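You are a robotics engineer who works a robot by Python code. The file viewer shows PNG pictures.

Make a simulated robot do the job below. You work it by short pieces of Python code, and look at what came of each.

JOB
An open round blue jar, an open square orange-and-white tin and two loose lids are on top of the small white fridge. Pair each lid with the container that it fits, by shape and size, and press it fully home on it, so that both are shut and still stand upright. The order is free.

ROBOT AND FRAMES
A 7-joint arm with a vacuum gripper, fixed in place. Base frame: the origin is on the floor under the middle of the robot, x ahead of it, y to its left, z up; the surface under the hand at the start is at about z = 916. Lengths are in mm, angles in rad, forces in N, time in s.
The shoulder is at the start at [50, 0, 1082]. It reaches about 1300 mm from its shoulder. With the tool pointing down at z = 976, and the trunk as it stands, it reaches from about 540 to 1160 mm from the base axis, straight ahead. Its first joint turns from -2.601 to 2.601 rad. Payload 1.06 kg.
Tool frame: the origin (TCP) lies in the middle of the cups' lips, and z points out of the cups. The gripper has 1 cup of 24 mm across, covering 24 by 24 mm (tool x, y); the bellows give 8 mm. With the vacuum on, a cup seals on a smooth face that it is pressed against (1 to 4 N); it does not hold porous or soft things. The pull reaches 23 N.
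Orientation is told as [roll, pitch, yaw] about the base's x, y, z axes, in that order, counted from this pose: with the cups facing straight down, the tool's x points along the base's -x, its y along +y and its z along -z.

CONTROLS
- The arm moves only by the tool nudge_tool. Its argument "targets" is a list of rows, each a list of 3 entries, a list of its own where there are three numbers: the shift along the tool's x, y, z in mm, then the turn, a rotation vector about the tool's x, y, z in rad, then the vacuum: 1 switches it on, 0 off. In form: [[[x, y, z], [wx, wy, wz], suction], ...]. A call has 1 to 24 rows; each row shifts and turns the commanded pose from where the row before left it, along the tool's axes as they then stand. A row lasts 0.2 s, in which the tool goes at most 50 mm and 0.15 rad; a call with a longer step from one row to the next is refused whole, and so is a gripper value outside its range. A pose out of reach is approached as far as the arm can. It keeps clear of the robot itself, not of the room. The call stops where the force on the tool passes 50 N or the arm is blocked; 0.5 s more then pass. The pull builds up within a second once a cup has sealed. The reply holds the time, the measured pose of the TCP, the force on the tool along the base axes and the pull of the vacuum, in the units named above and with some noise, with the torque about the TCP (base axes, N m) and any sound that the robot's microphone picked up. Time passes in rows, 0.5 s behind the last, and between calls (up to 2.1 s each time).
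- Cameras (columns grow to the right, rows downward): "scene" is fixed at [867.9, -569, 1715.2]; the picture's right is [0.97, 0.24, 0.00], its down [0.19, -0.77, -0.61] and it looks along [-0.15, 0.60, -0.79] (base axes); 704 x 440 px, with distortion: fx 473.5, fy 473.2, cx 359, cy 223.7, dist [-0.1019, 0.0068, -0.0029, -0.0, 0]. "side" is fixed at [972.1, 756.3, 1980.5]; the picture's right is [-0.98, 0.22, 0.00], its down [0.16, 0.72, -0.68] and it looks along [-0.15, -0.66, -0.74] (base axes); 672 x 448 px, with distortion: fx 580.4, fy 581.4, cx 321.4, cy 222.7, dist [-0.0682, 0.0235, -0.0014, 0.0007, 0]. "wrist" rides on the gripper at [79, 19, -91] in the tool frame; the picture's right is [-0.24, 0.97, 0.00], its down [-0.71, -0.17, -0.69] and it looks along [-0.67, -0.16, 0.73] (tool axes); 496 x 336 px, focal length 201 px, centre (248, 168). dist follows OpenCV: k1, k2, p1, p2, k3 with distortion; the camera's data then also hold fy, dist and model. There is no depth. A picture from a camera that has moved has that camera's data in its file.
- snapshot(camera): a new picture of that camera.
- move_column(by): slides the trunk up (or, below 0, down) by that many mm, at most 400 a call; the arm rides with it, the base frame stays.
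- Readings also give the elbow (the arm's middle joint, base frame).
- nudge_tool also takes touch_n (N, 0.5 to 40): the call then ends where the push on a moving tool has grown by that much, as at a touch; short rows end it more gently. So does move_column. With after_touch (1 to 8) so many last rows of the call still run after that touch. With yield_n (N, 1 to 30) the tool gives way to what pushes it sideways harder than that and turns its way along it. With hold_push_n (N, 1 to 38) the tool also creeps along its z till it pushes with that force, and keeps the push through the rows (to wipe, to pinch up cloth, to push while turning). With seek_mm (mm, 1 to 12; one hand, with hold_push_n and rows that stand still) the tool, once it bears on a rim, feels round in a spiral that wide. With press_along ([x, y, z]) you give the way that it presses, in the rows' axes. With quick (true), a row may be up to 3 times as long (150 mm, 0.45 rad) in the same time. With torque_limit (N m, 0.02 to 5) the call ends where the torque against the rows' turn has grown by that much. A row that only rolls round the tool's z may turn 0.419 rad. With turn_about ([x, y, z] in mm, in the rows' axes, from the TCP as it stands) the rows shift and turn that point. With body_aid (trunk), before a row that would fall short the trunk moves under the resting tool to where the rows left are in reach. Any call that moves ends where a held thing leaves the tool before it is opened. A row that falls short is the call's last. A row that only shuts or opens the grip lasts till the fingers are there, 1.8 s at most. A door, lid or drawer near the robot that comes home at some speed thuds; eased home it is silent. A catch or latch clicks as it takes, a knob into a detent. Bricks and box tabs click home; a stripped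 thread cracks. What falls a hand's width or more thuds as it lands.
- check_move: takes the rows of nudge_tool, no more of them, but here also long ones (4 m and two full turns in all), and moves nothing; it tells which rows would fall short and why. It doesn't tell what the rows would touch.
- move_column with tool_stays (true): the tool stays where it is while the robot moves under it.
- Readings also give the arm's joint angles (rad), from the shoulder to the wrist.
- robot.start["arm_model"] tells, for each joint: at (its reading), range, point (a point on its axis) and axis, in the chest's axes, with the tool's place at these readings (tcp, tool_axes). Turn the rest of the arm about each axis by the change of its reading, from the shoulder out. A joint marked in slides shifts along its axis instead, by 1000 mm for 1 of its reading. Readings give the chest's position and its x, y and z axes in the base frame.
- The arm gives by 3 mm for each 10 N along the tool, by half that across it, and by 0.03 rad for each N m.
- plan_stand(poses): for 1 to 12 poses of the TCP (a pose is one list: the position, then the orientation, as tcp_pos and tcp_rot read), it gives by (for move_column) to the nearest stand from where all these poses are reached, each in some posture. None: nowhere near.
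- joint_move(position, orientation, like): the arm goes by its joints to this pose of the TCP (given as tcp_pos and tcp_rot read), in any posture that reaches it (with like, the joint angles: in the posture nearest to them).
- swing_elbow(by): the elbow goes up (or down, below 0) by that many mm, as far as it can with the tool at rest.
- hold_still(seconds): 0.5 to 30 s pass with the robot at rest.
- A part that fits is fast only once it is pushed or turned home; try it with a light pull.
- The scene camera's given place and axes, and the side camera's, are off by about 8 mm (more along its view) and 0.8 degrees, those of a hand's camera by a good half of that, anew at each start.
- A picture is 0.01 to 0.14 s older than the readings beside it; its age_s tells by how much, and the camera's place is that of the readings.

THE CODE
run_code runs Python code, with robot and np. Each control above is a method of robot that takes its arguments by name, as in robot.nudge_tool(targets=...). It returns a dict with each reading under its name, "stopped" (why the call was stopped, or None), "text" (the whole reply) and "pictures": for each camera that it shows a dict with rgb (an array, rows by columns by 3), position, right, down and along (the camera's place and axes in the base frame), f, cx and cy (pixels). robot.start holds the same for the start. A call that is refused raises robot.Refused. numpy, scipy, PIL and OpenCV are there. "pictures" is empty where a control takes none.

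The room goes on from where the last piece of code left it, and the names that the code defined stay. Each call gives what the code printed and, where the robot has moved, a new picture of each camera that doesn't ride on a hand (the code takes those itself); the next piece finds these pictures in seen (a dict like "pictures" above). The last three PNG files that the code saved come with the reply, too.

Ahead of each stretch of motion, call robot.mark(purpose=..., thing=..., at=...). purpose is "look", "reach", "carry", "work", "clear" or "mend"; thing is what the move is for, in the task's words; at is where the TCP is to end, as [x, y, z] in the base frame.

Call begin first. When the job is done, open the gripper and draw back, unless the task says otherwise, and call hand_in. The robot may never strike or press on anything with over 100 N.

Request:
begin()

```text
The code runs in /workdir/runs/start0.
t: 0.0
tcp_pos: [655.5, 305.7, 1139.4]
tcp_rot: [-0.001, 0.0, -0.001]
ft_force: [-0.2, -0.4, 0.0]
torque: [0.05, -0.01, -0.02]
pull: 0.0
joint angles: [-0.468, 1.923, 0.12, 0.12, 0.0, -1.923, 0.468]
elbow: [570.4, 263.9, 1299.7]
trunk travel left (down, up): [-577.0, 133.0]
chest position: [-0.3, 0.0, 1082.2]
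chest axes: [[1.0, 0.0, 0.0], [0.0, 1.0, -0.0001], [0.0, 0.0001, 1.0]]
at 0 s; pictures: scene, side
```

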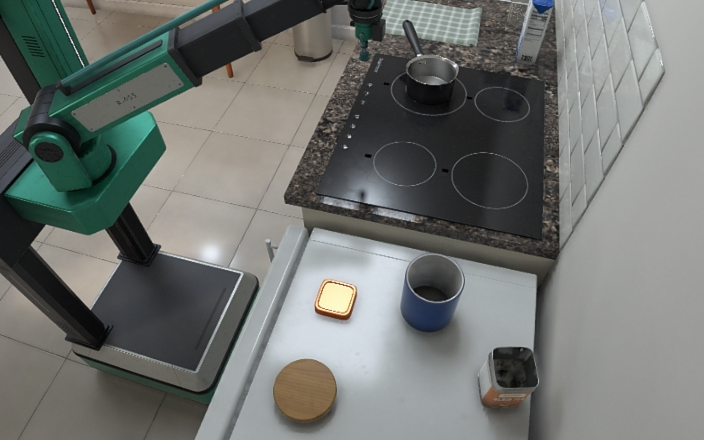

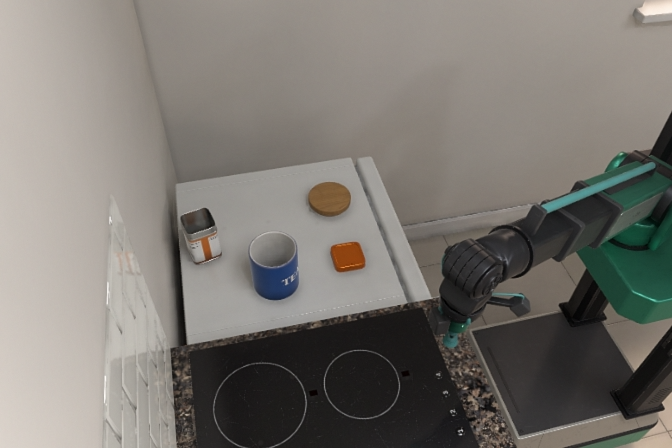

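```python
import cv2, json
from PIL import Image
s=robot.start
print(s.keys())
for k,v in s.items():
    if k!='pictures': print(k,v)
for c,p in s['pictures'].items():
    print(c,{k:(v if k!='rgb' else v.shape) for k,v in p.items()})
def crop(p,box,sc,name):
    im=Image.fromarray(np.asarray(p['rgb']).astype(np.uint8)).crop(box)
    im=im.resize((int(im.width*sc),int(im.height*sc)),Image.BICUBIC); im.save(name)
crop(s['pictures']['scene'],(250,230,570,440),4,'a.png')
crop(s['pictures']['side'],(160,160,400,320),5,'b.png')
w=robot.snapshot(camera='wrist')
print({k:(v if k!='rgb' else v.shape) for k,v in w['pictures']['wrist'].items()})
crop(w['pictures']['wrist'],(0,0,496,336),2,'c.png')
```

```text
dict_keys(['stopped', 'text', 't', 'tcp_pos', 'tcp_rot', 'ft_force', 'torque', 'pull', 'joint angles', 'elbow', 'trunk travel left (down, up)', 'chest position', 'chest axes', 'pictures', 'arm_model'])
stopped None
text t: 0.0
tcp_pos: [655.5, 305.7, 1139.4]
tcp_rot: [-0.001, 0.0, -0.001]
ft_force: [-0.2, -0.4, 0.0]
torque: [0.05, -0.01, -0.02]
pull: 0.0
joint angles: [-0.468, 1.923, 0.12, 0.12, 0.0, -1.923, 0.468]
elbow: [570.4, 263.9, 1299.7]
trunk travel left (down, up): [-577.0, 133.0]
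chest position: [-0.3, 0.0, 1082.2]
chest axes: [[1.0, 0.0, 0.0], [0.0, 1.0, -0.0001], [0.0, 0.0001, 1.0]]
t 0.0
tcp_pos [655.5, 305.7, 1139.4]
tcp_rot [-0.001, 0.0, -0.001]
ft_force [-0.2, -0.4, 0.0]
torque [0.05, -0.01, -0.02]
pull 0.0
joint angles [-0.468, 1.923, 0.12, 0.12, 0.0, -1.923, 0.468]
elbow [570.4, 263.9, 1299.7]
trunk travel left (down, up) [-577.0, 133.0]
chest position [-0.3, 0.0, 1082.2]
chest axes [[1.0, 0.0, 0.0], [0.0, 1.0, -0.0001], [0.0, 0.0001, 1.0]]
arm_model {'at': [-0.46757, 1.92388, 0.12113, 0.12113, 0.0, -1.92405, 0.46757], 'range': [[-2.56563, 2.56563], [0.66323, 2.40855], [0.0, 0.31416], [0.0, 0.31416], [-2.86234, 2.86234], [-2.00713, 2.00713], [-3.00197, 3.00197]], 'point': [[50.0, -0.1, -129.9], [50.0, -0.1, 0.1], [453.0, 203.4, 166.5], [571.1, 263.0, 215.3], [571.1, 263.0, 215.3], [654.9, 305.3, 249.8], [654.9, 305.3, 184.8]], 'axis': [[0.0, 0.0001, -1.0], [0.4508, -0.8926, -0.0001], [0.8376, 0.4229, 0.3459], [0.8376, 0.4229, 0.3459], [0.8376, 0.4229, 0.3459], [0.4508, -0.8926, -0.0001], [0.0, 0.0, -1.0]], 'slides': [False, False, True, True, False, False, False], 'tcp': [654.9, 305.3, 56.8], 'tool_axes': [[-1.0, 0.0, 0.0], [0.0, 1.0, 0.0], [0.0, 0.0, -1.0]]}
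scene {'position': array([ 867.9, -569. , 1715.2]), 'right': array([0.9712, 0.2383, 0.    ]), 'down': array([ 0.1881, -0.7666, -0.6139]), 'along': array([-0.1463,  0.5962, -0.7894]), 'f': 473.5, 'cx': 359.0, 'cy': 223.7, 'fy': 473.2, 'dist': array([-0.1019,  0.0068, -0.0029, -0.    ,  0.    ]), 'model': 'radial', 'age_s': 0.08, 'rgb': (440, 704, 3)}
wrist {'position': array([ 577. ,  324.6, 1229.8]), 'right': array([2.357e-01, 9.718e-01, 3.000e-04]), 'down': array([ 0.71  , -0.1724,  0.6827]), 'along': array([ 0.6636, -0.1606, -0.7306]), 'f': 201.1, 'cx': 248.0, 'cy': 168.0, 'age_s': 0.084, 'rgb': (336, 496, 3)}
side {'position': array([ 972.1,  756.3, 1980.5]), 'right': array([-0.9761,  0.2174,  0.    ]), 'down': array([ 0.1598,  0.7175, -0.678 ]), 'along': array([-0.1474, -0.6618, -0.7351]), 'f': 580.4, 'cx': 321.4, 'cy': 222.7, 'fy': 581.4, 'dist': array([-0.0682,  0.0235, -0.0014,  0.0007,  0.    ]), 'model': 'radial', 'age_s': 0.093, 'rgb': (448, 672, 3)}
{'position': array([ 577. ,  324.6, 1229.8]), 'right': array([2.357e-01, 9.718e-01, 3.000e-04]), 'down': array([ 0.71  , -0.1724,  0.6827]), 'along': array([ 0.6636, -0.1606, -0.7306]), 'f': 201.1, 'cx': 248.0, 'cy': 168.0, 'age_s': 0.084, 'rgb': (336, 496, 3)}
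at 0 s; pictures: a.png, b.png, c.png
```

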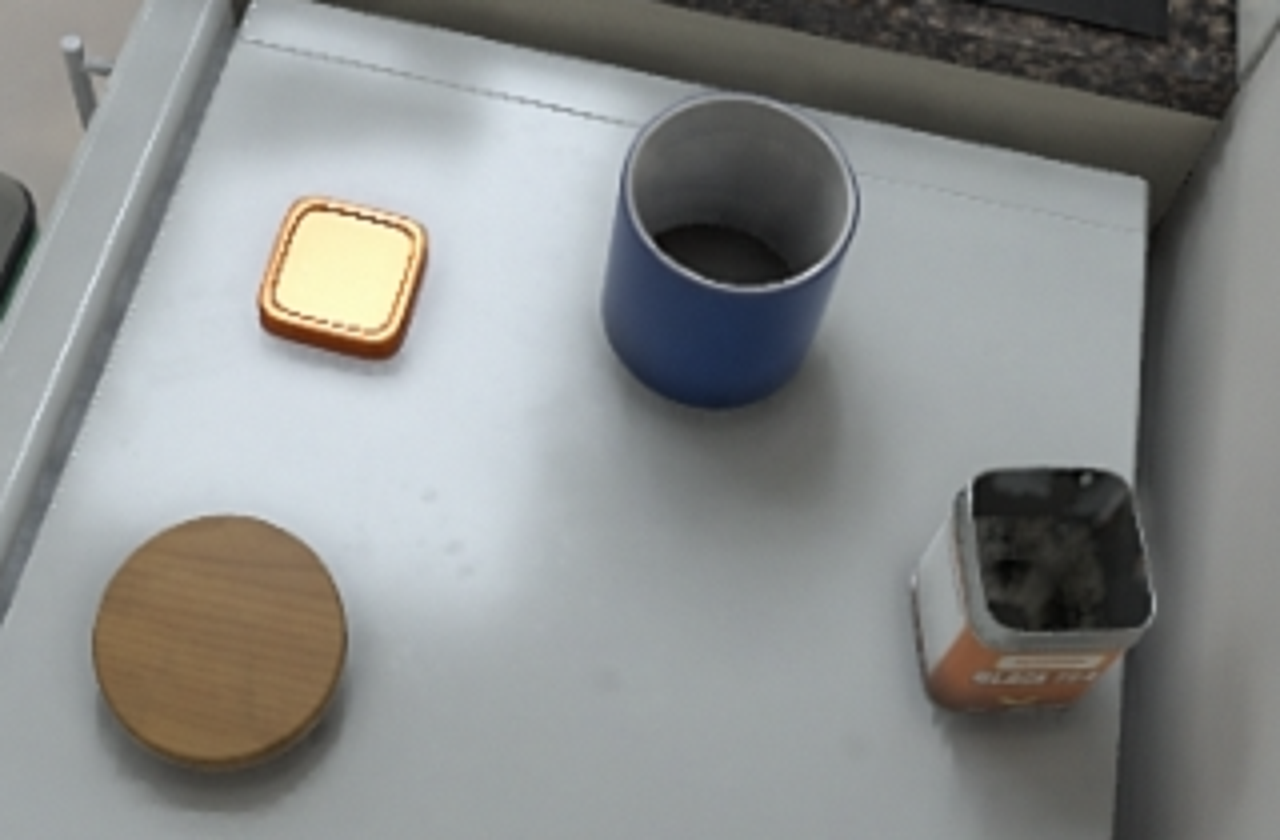

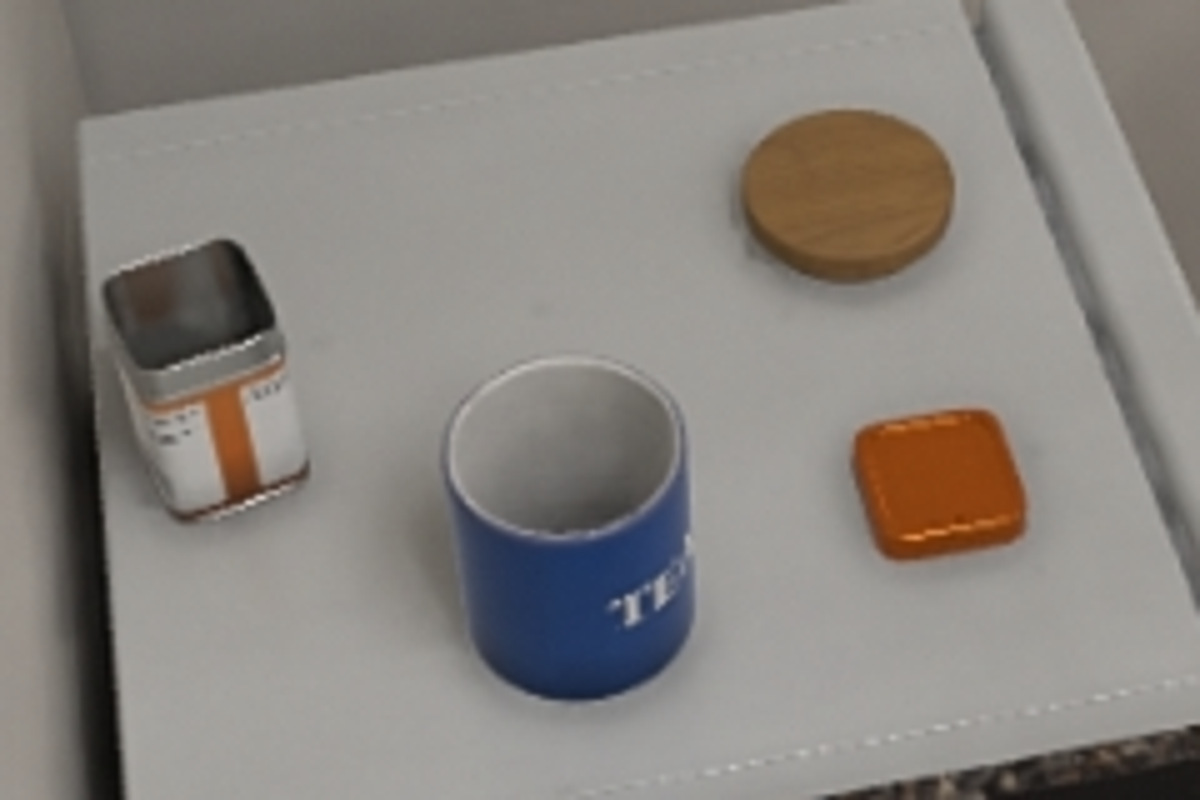

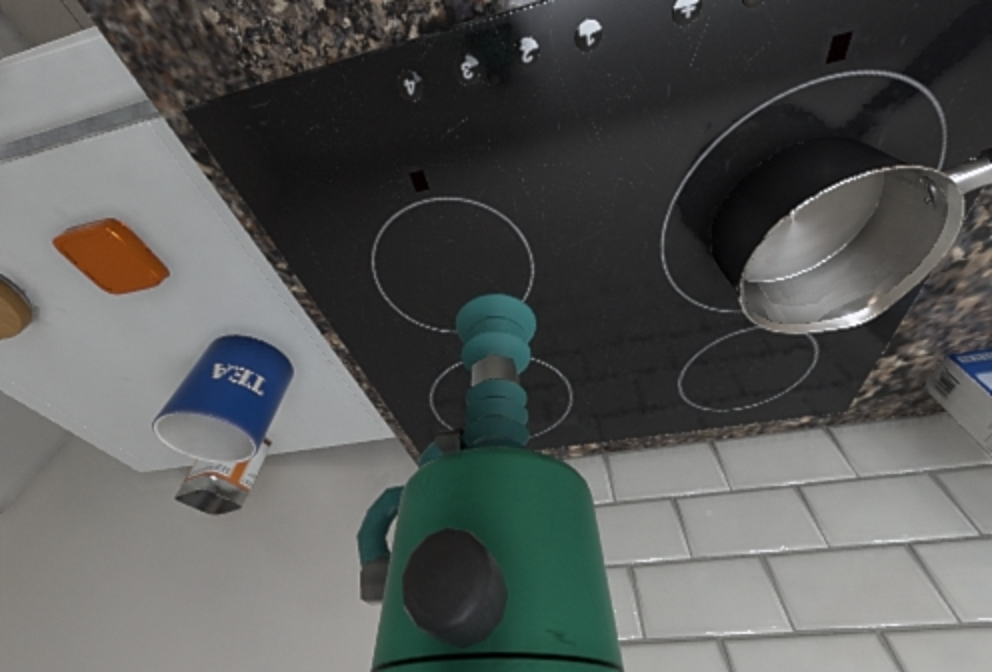

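```python
from scipy.spatial.transform import Rotation as Rot
from scipy.optimize import least_squares
from scipy import ndimage as ndi
def snap(c,n=6):
    ps=[];rs=[]
    for i in range(n):
        r=robot.snapshot(camera=c); ps.append(r['pictures'][c]); rs.append(r)
    p=dict(ps[-1]); p['rgb']=np.mean([q['rgb'].astype(float) for q in ps],0)
    for k in ['position','right','down','along']: p[k]=np.mean([q[k] for q in ps],0)
    p['r']=rs[-1]; p['name']=c
    return p
def camR(p): 
    R=np.array([p['right'],p['down'],p['along']]); u,_,vt=np.linalg.svd(R); return u@vt
def KD(p): return np.array([[p['f'],0,p['cx']],[0,p.get('fy',p['f']),p['cy']],[0,0,1.]]), np.array(p.get('dist',np.zeros(5)),float)
def proj(p,X,d=None):
    R=camR(p); X=np.atleast_2d(X).astype(float)
    Y=(X-p['position'])@R.T
    if d is not None: Y=Rot.from_rotvec(d[3:6]).apply(Y-d[:3])
    K,D=KD(p); x=Y[:,0]/Y[:,2]; y=Y[:,1]/Y[:,2]; r2=x*x+y*y
    k=1+D[0]*r2+D[1]*r2*r2+D[4]*r2**3
    xd=x*k+2*D[2]*x*y+D[3]*(r2+2*x*x); yd=y*k+D[2]*(r2+2*y*y)+2*D[3]*x*y
    return np.c_[K[0,0]*xd+K[0,2],K[1,1]*yd+K[1,2]]
def rays(p,uv,d=None):
    K,D=KD(p); n=cv2.undistortPoints(np.array(uv,float).reshape(-1,1,2),K,D).reshape(-1,2)
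    v=np.c_[n,np.ones(len(n))]; R=camR(p); o=np.array(p['position'],float)
    if d is not None: v=Rot.from_rotvec(d[3:6]).inv().apply(v); o=o+d[:3]@R
    v=v@R; return o,v/np.linalg.norm(v,axis=1)[:,None]
def onz(p,uv,z,d=None):
    o,v=rays(p,uv,d); return o+v*((z-o[2])/v[:,2])[:,None]
def tri(obs):
    A=np.zeros((3,3));b=np.zeros(3)
    for p,uv in obs:
        o,v=rays(p,[uv]); M=np.eye(3)-np.outer(v[0],v[0]);A+=M;b+=M@o
    X=np.linalg.solve(A,b); return X,[np.round(proj(p,X)[0]-uv,1) for p,uv in obs]
S0=snap('scene');D0=snap('side');W0=snap('wrist')
print(W0['r']['text'])
fs=lambda x,y:(250+x/4-.5,230+y/4-.5); fd=lambda x,y:(160+x/5-.5,160+y/5-.5); fw=lambda x,y:(x/2-.5,y/2-.5)
np.set_printoptions(suppress=True,precision=3)
print('sq lid',tri([(S0,fs(344,268)),(D0,fd(939,475))]),tri([(S0,fs(344,268)),(D0,fd(939,475)),(W0,fw(110,259))]))
print('rd lid',tri([(S0,fs(220,638)),(D0,fd(848,185))]))
print('jar',tri([(S0,fs(740,191)),(D0,fd(565,448))]),tri([(S0,fs(740,191)),(D0,fd(565,448)),(W0,fw(204,436))]))
print('tin',tri([(S0,fs(1061,550)),(D0,fd(190,304))]),tri([(S0,fs(1061,550)),(D0,fd(190,304)),(W0,fw(212,494))]))
crop(S0,(460,335,550,420),10,'a.png');crop(D0,(170,195,240,275),12,'b.png');crop(S0,(260,265,370,435),6,'c.png')
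```

```text
taken
sq lid (array([ 710.034, -124.216,  871.031]), [array([0.1, 0. ]), array([ 0.1, -0. ])]) (array([ 707.362, -124.253,  867.065]), [array([-1.1,  0.7]), array([1.1, 0.8]), array([1. , 2.1])])
rd lid (array([ 709.079, -323.857,  879.761]), [array([0.6, 0.2]), array([ 0.4, -0.1])])
jar (array([895.21 , -95.998, 972.29 ]), [array([0.4, 0.1]), array([ 0.3, -0. ])]) (array([892.714, -97.964, 969.314]), [array([-1.3,  1.6]), array([ 1.4, -0. ]), array([1.9, 1.7])])
tin (array([1054.365, -232.165,  961.994]), [array([1.6, 0.4]), array([1.1, 0.1])]) (array([1053.129, -233.572,  953.033]), [array([-0.6,  3. ]), array([2.2, 2.1]), array([0.1, 2.7])])
at 0 s; pictures: a.png, b.png, c.png
```

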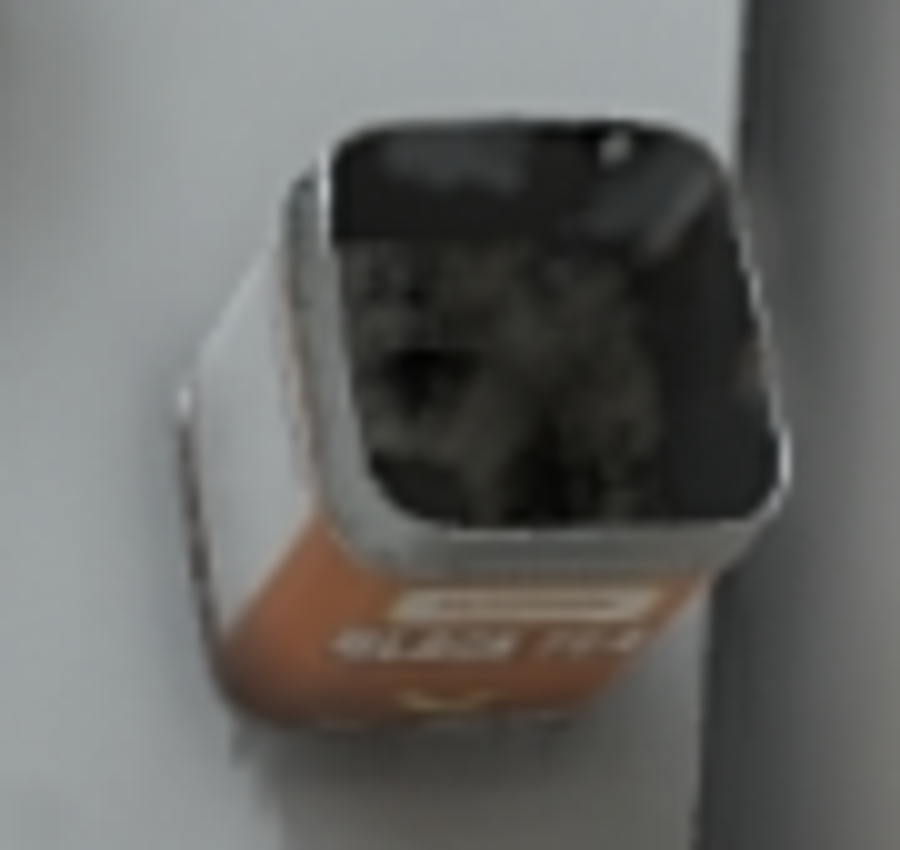

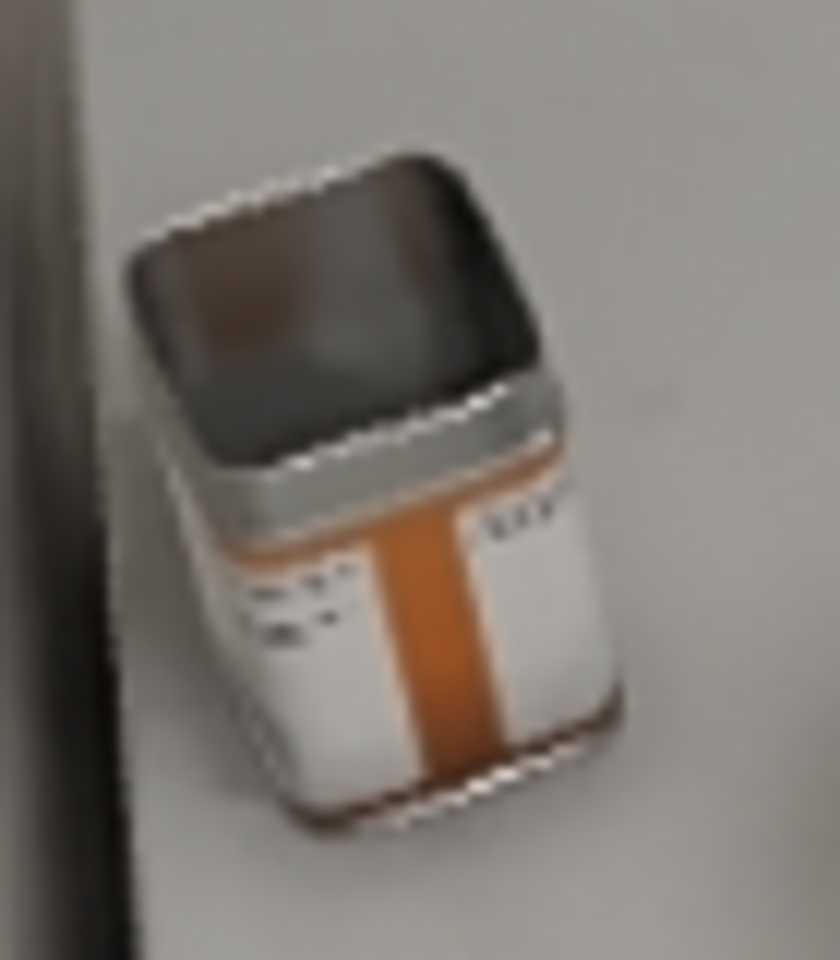

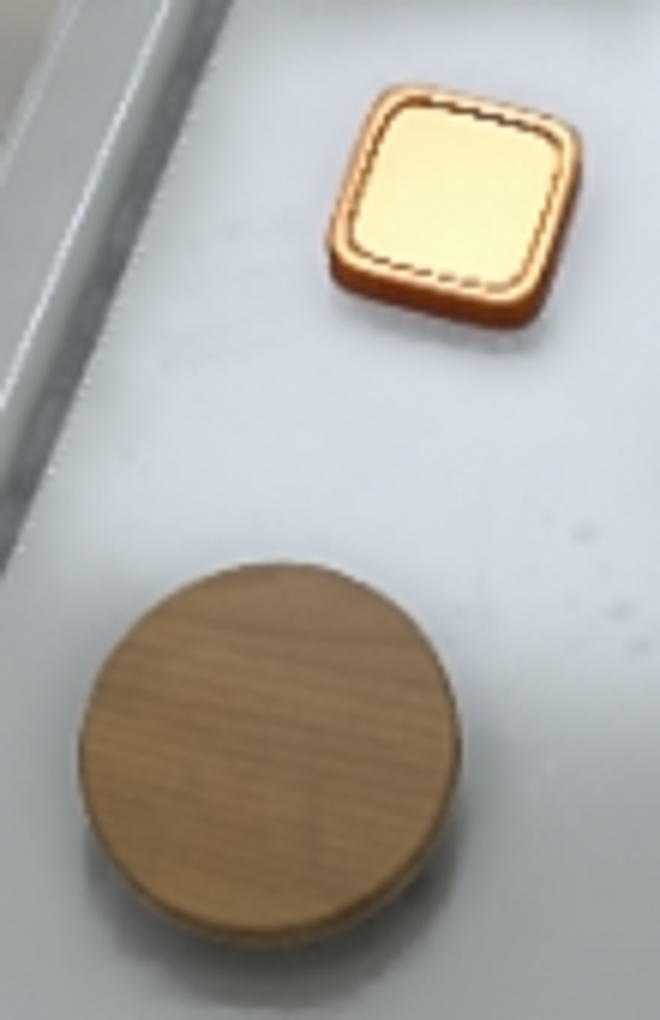

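```python
print('counter corner at wall',tri([(S0,(556,259)),(D0,(171,347))]))
print('fridge corner',onz(S0,[fs(1147,180),fs(1115,835)],857),onz(D0,[fd(82,120),fd(125,795)],857))
print('counter front corner',onz(S0,[(285,199)],916))
print('wall far',onz(S0,[(556,100),(558,200)],916),onz(D0,[(173,440)],916))
f1=lambda x,y:(460+x/10-.5,335+y/10-.5); f2=lambda x,y:(170+x/12-.5,195+y/12-.5); f3=lambda x,y:(260+x/6-.5,265+y/6-.5)
def ang(p,a,b,z):
    X=onz(p,[a,b],z); d=X[1]-X[0]; return np.round(np.degrees(np.arctan2(d[1],d[0])),1),X.mean(0)
print('tin',ang(S0,f1(400,122),f1(650,120),962),ang(S0,f1(450,528),f1(720,522),962),ang(S0,f1(325,200),f1(360,440),962),ang(S0,f1(735,190),f1(787,440),962))
print('tin',ang(D0,f2(160,232),f2(380,160),962),ang(D0,f2(280,466),f2(505,390),962),ang(D0,f2(130,290),f2(195,440),962),ang(D0,f2(465,180),f2(535,325),962))
print('lid',ang(S0,f3(420,84),f3(550,113),871),ang(S0,f3(360,280),f3(490,308),871),ang(S0,f3(370,105),f3(328,230),871),ang(S0,f3(580,160),f3(540,285),871))
print(robot.plan_stand(poses=[[709,-124,865,0,0,0],[709,-324,870,0,0,0],[894,-97,970,0,0,0],[1054,-232,955,0,0,0.25],[1054,-232,1020,0,0,0.25]]))
crop(D0,(420,200,560,360),6,'a.png');crop(W0,(208,130,288,230),10,'b.png');crop(S0,(320,0,410,80),10,'c.png')
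```

```text
counter corner at wall (array([1145.883,   60.128,  891.311]), [array([1. , 0.1]), array([1., 0.])])
fridge corner [[1112.293   34.955  857.   ]
 [1109.364 -312.723  857.   ]] [[1115.048 -490.876  857.   ]
 [1119.083  -31.503  857.   ]]
counter front corner [[542.563  63.07  916.   ]]
wall far [[1145.672  584.205  916.   ]
 [1141.921  207.592  916.   ]] [[1150.945  278.133  916.   ]]
tin (np.float64(13.1), array([1044.891, -196.287,  962.   ])) (np.float64(13.5), array([1059.043, -265.44 ,  962.   ])) (np.float64(-77.2), array([1016.918, -238.602,  962.   ])) (np.float64(-76.5), array([1086.146, -222.467,  962.   ]))
tin (np.float64(-166.8), array([1067.74 , -267.654,  962.   ])) (np.float64(-166.8), array([1048.4  , -198.466,  962.   ])) (np.float64(103.3), array([1092.171, -225.555,  962.   ])) (np.float64(103.2), array([1023.377, -241.765,  962.   ]))
lid (np.float64(-0.6), array([709.623, -86.377, 871.   ])) (np.float64(0.6), array([ 709.988, -163.585,  871.   ])) (np.float64(-89.8), array([ 671.993, -123.439,  871.   ])) (np.float64(-91.6), array([ 746.709, -126.697,  871.   ]))
{'stopped': None, 'text': 'by: 0.0', 'by': 0.0, 'pictures': {}}
at 0 s; pictures: scene, side, a.png, b.png, c.png
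```

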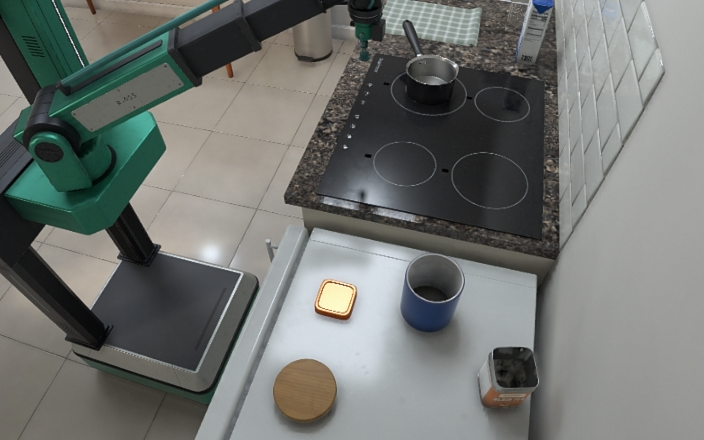

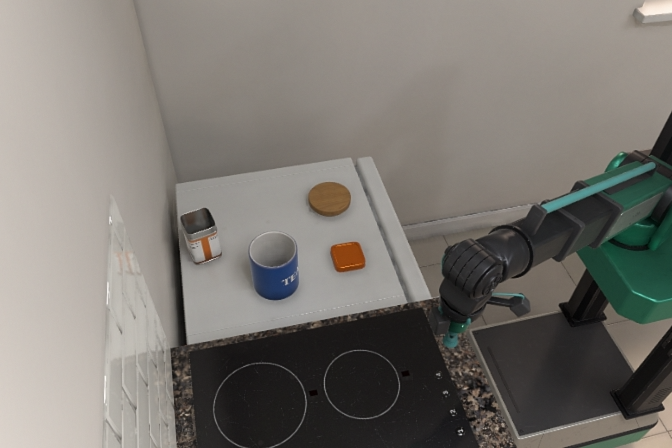

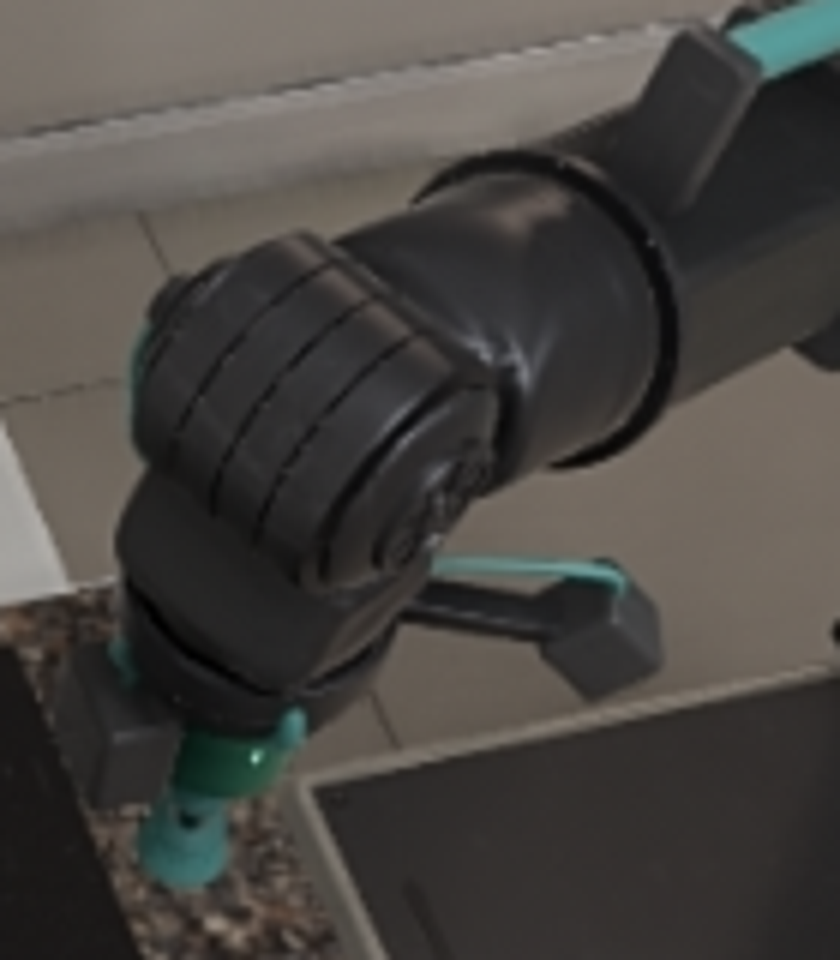

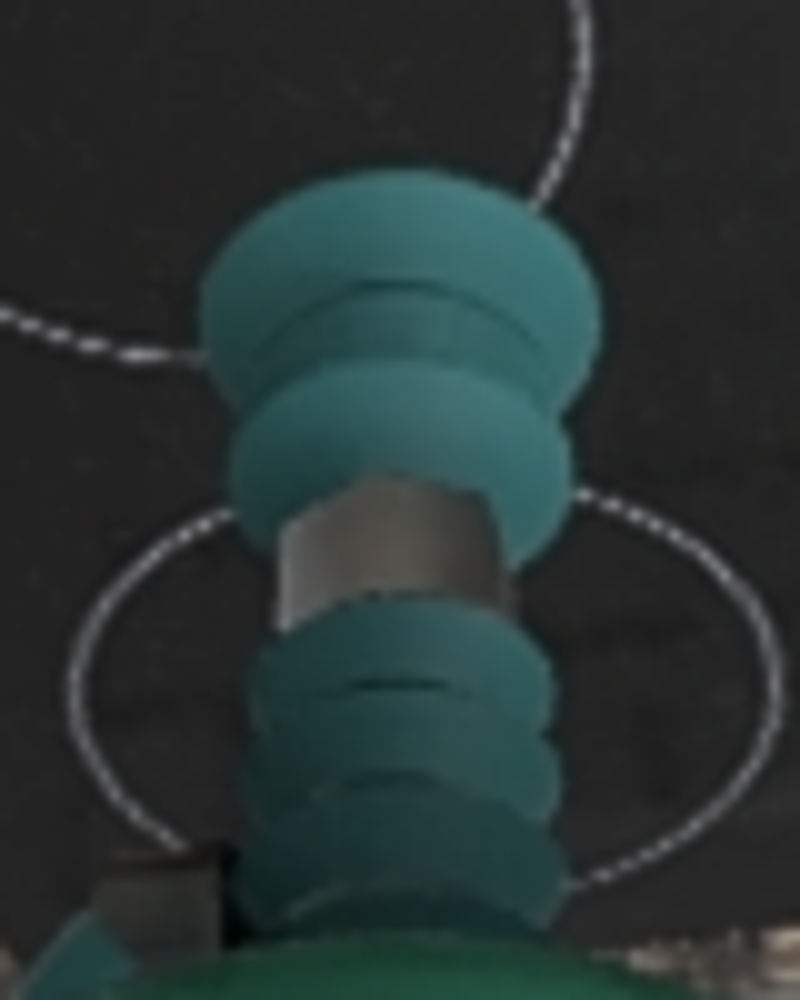

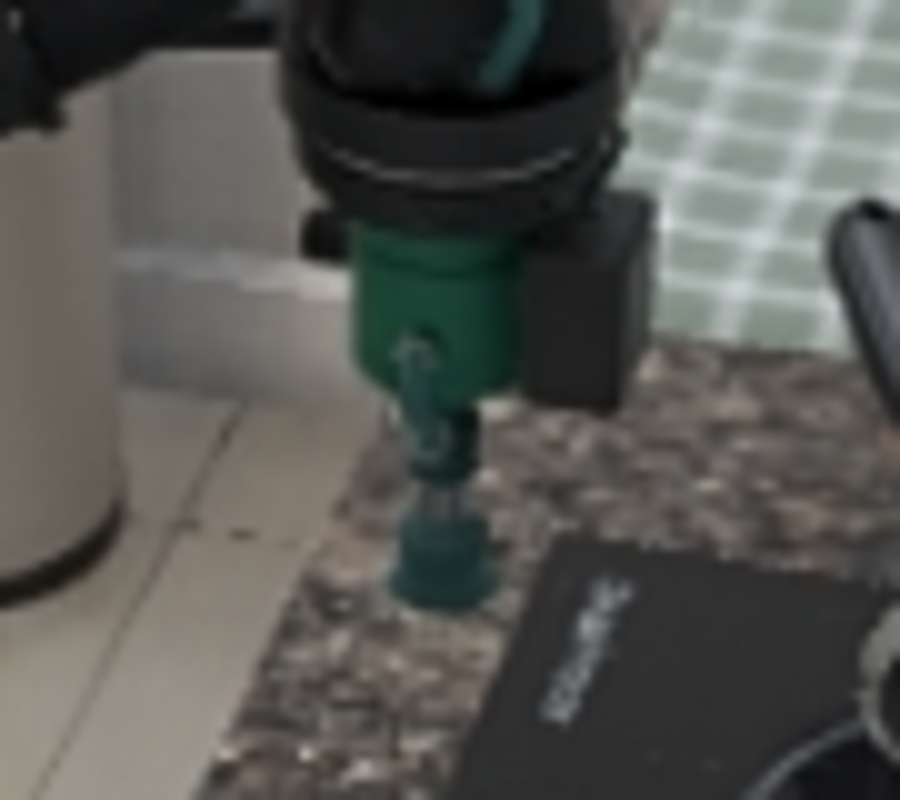

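```python
R0=np.diag([-1.,1,-1])
def toolR(rpy): return Rot.from_euler('xyz',rpy).as_matrix()@R0
cur=robot.start
def rows_path(pts,rpy1,vac,n=None,vmax=42,start=None):
    st=start or cur
    p0=np.array(st['tcp_pos'],float); Ra=toolR(st['tcp_rot']); Rb=toolR(rpy1)
    P=np.array([p0]+[np.array(q,float) for q in pts])   # Bezier control points
    def bez(t):
        Q=P.copy()
        while len(Q)>1: Q=Q[:-1]*(1-t)+Q[1:]*t
        return Q[0]
    ts=np.linspace(0,1,400);C=np.array([bez(t) for t in ts]);L=np.r_[0,np.cumsum(np.linalg.norm(np.diff(C,axis=0),axis=1))]
    rv=Rot.from_matrix(Ra.T@Rb).as_rotvec()
    if n is None: n=int(max(2,np.ceil(L[-1]*1.5/vmax),np.ceil(np.linalg.norm(rv)*1.5/0.12)))
    u=np.linspace(0,1,n+1); sp=3*u**2-2*u**3
    rows=[];pp=p0;Rp=Ra
    for k in range(1,n+1):
        q=np.array([np.interp(sp[k]*L[-1],L,C[:,j]) for j in range(3)])
        Rq=Ra@Rot.from_rotvec(rv*sp[k]).as_matrix()
        rows.append([(Rp.T@(q-pp)).tolist(),Rot.from_matrix(Rp.T@Rq).as_rotvec().tolist(),vac]);pp=q;Rp=Rq
    return rows
def go(rows,**k):
    global cur
    cur=robot.nudge_tool(targets=rows,**k); print(cur['text']); return cur
rows=rows_path([[700,-110,1120],[708,-124,1010]],[0,0,0],0)
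print(len(rows),robot.check_move(targets=rows)['text'])
robot.mark(purpose='reach',thing='square lid',at=[708,-124,1010])
go(rows)
W1=snap('wrist');S1=snap('scene');D1=snap('side');c1=cur
print(W1['position'],W1['r'].keys())
crop(W1,(0,0,496,336),2.5,'a.png')
```

```text
17 every row is in reach
t: 3.7
tcp_pos: [708.1, -124.7, 1009.8]
tcp_rot: [-0.001, 0.0, -0.001]
ft_force: [-0.1, 1.1, -0.3]
torque: [-0.02, 0.0, -0.02]
pull: 0.1
joint angles: [0.187, 1.747, 0.101, 0.101, 0.0, -1.747, -0.187]
elbow: [613.4, -104.0, 1184.5]
joints allow a turn about the tool's z of: [3.142, -2.793]
trunk travel left (down, up): [-577.0, 133.0]
chest position: [-0.2, -0.1, 1082.2]
chest axes: [[1.0, 0.0, -0.0001], [0.0, 1.0, 0.0], [0.0001, 0.0, 1.0]]
[ 631.3 -104.5 1098.5] dict_keys(['stopped', 'text', 'taken', 'pictures'])
at 4 s; pictures: scene, side, a.png
```

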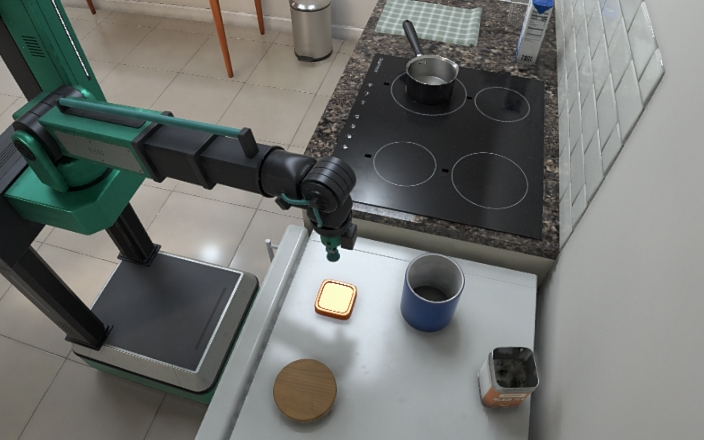

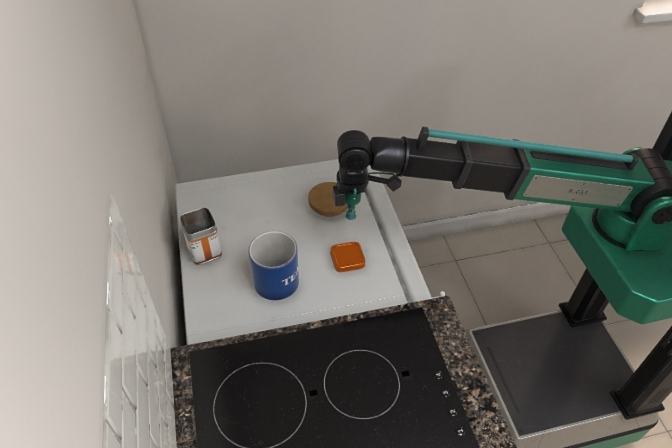

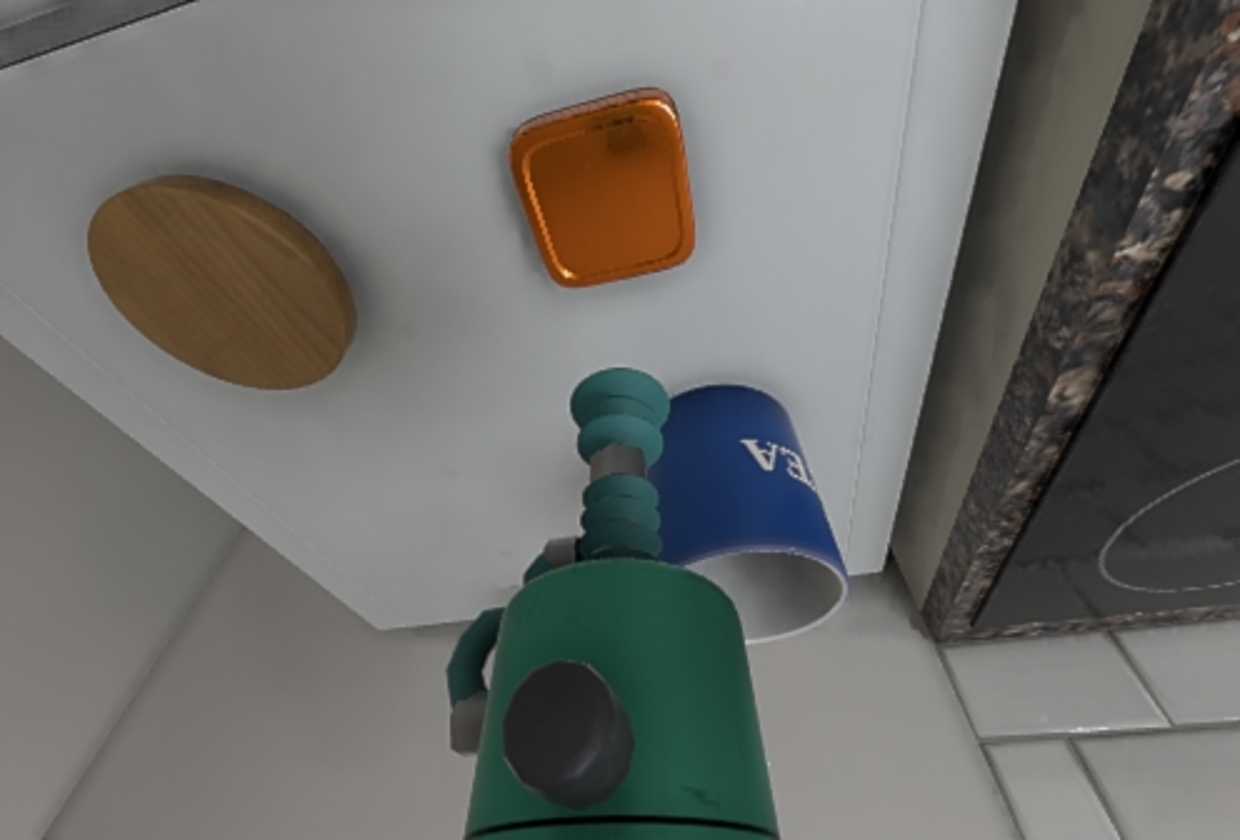

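```python
a=robot.snapshot(camera='wrist');b=robot.snapshot(camera='wrist')
print(a['taken'],np.abs(a['pictures']['wrist']['rgb'].astype(float)-b['pictures']['wrist']['rgb']).mean())
for p,c in [(W0,robot.start),(W1,c1),(a['pictures']['wrist'],c1)]:
    Rt=toolR(c['tcp_rot']);print(Rt.T@(p['position']-c['tcp_pos']),(camR(p)@Rt).round(4).tolist(),proj(p,c['tcp_pos']))
for p,c in [(S0,robot.start),(D0,robot.start),(S1,c1),(D1,c1)]: print(proj(p,c['tcp_pos']))
crop(S1,(305,215,365,275),14,'a.png');crop(D1,(322,175,382,235),14,'b.png');crop(W1,(190,25,295,125),9,'c.png')
```

```text
5.2711793554787505
[ 78.519  18.731 -90.419] [[-0.2347, 0.9721, -0.0013], [-0.7102, -0.1724, -0.6826], [-0.6637, -0.1593, 0.7308]] [[248.168 163.475]]
[ 76.82   20.034 -88.72 ] [[-0.2335, 0.9723, -0.0006], [-0.7092, -0.1708, -0.684], [-0.6652, -0.1593, 0.7295]] [[245.309 163.296]]
[ 76.82   20.034 -88.72 ] [[-0.2335, 0.9723, -0.0006], [-0.7092, -0.1708, -0.684], [-0.6652, -0.1593, 0.7295]] [[245.309 163.296]]
[[360.007  57.55 ]]
[[447.843 340.43 ]]
[[331.406 258.564]]
[[350.152 215.658]]
at 4 s; pictures: a.png, b.png, c.png
```

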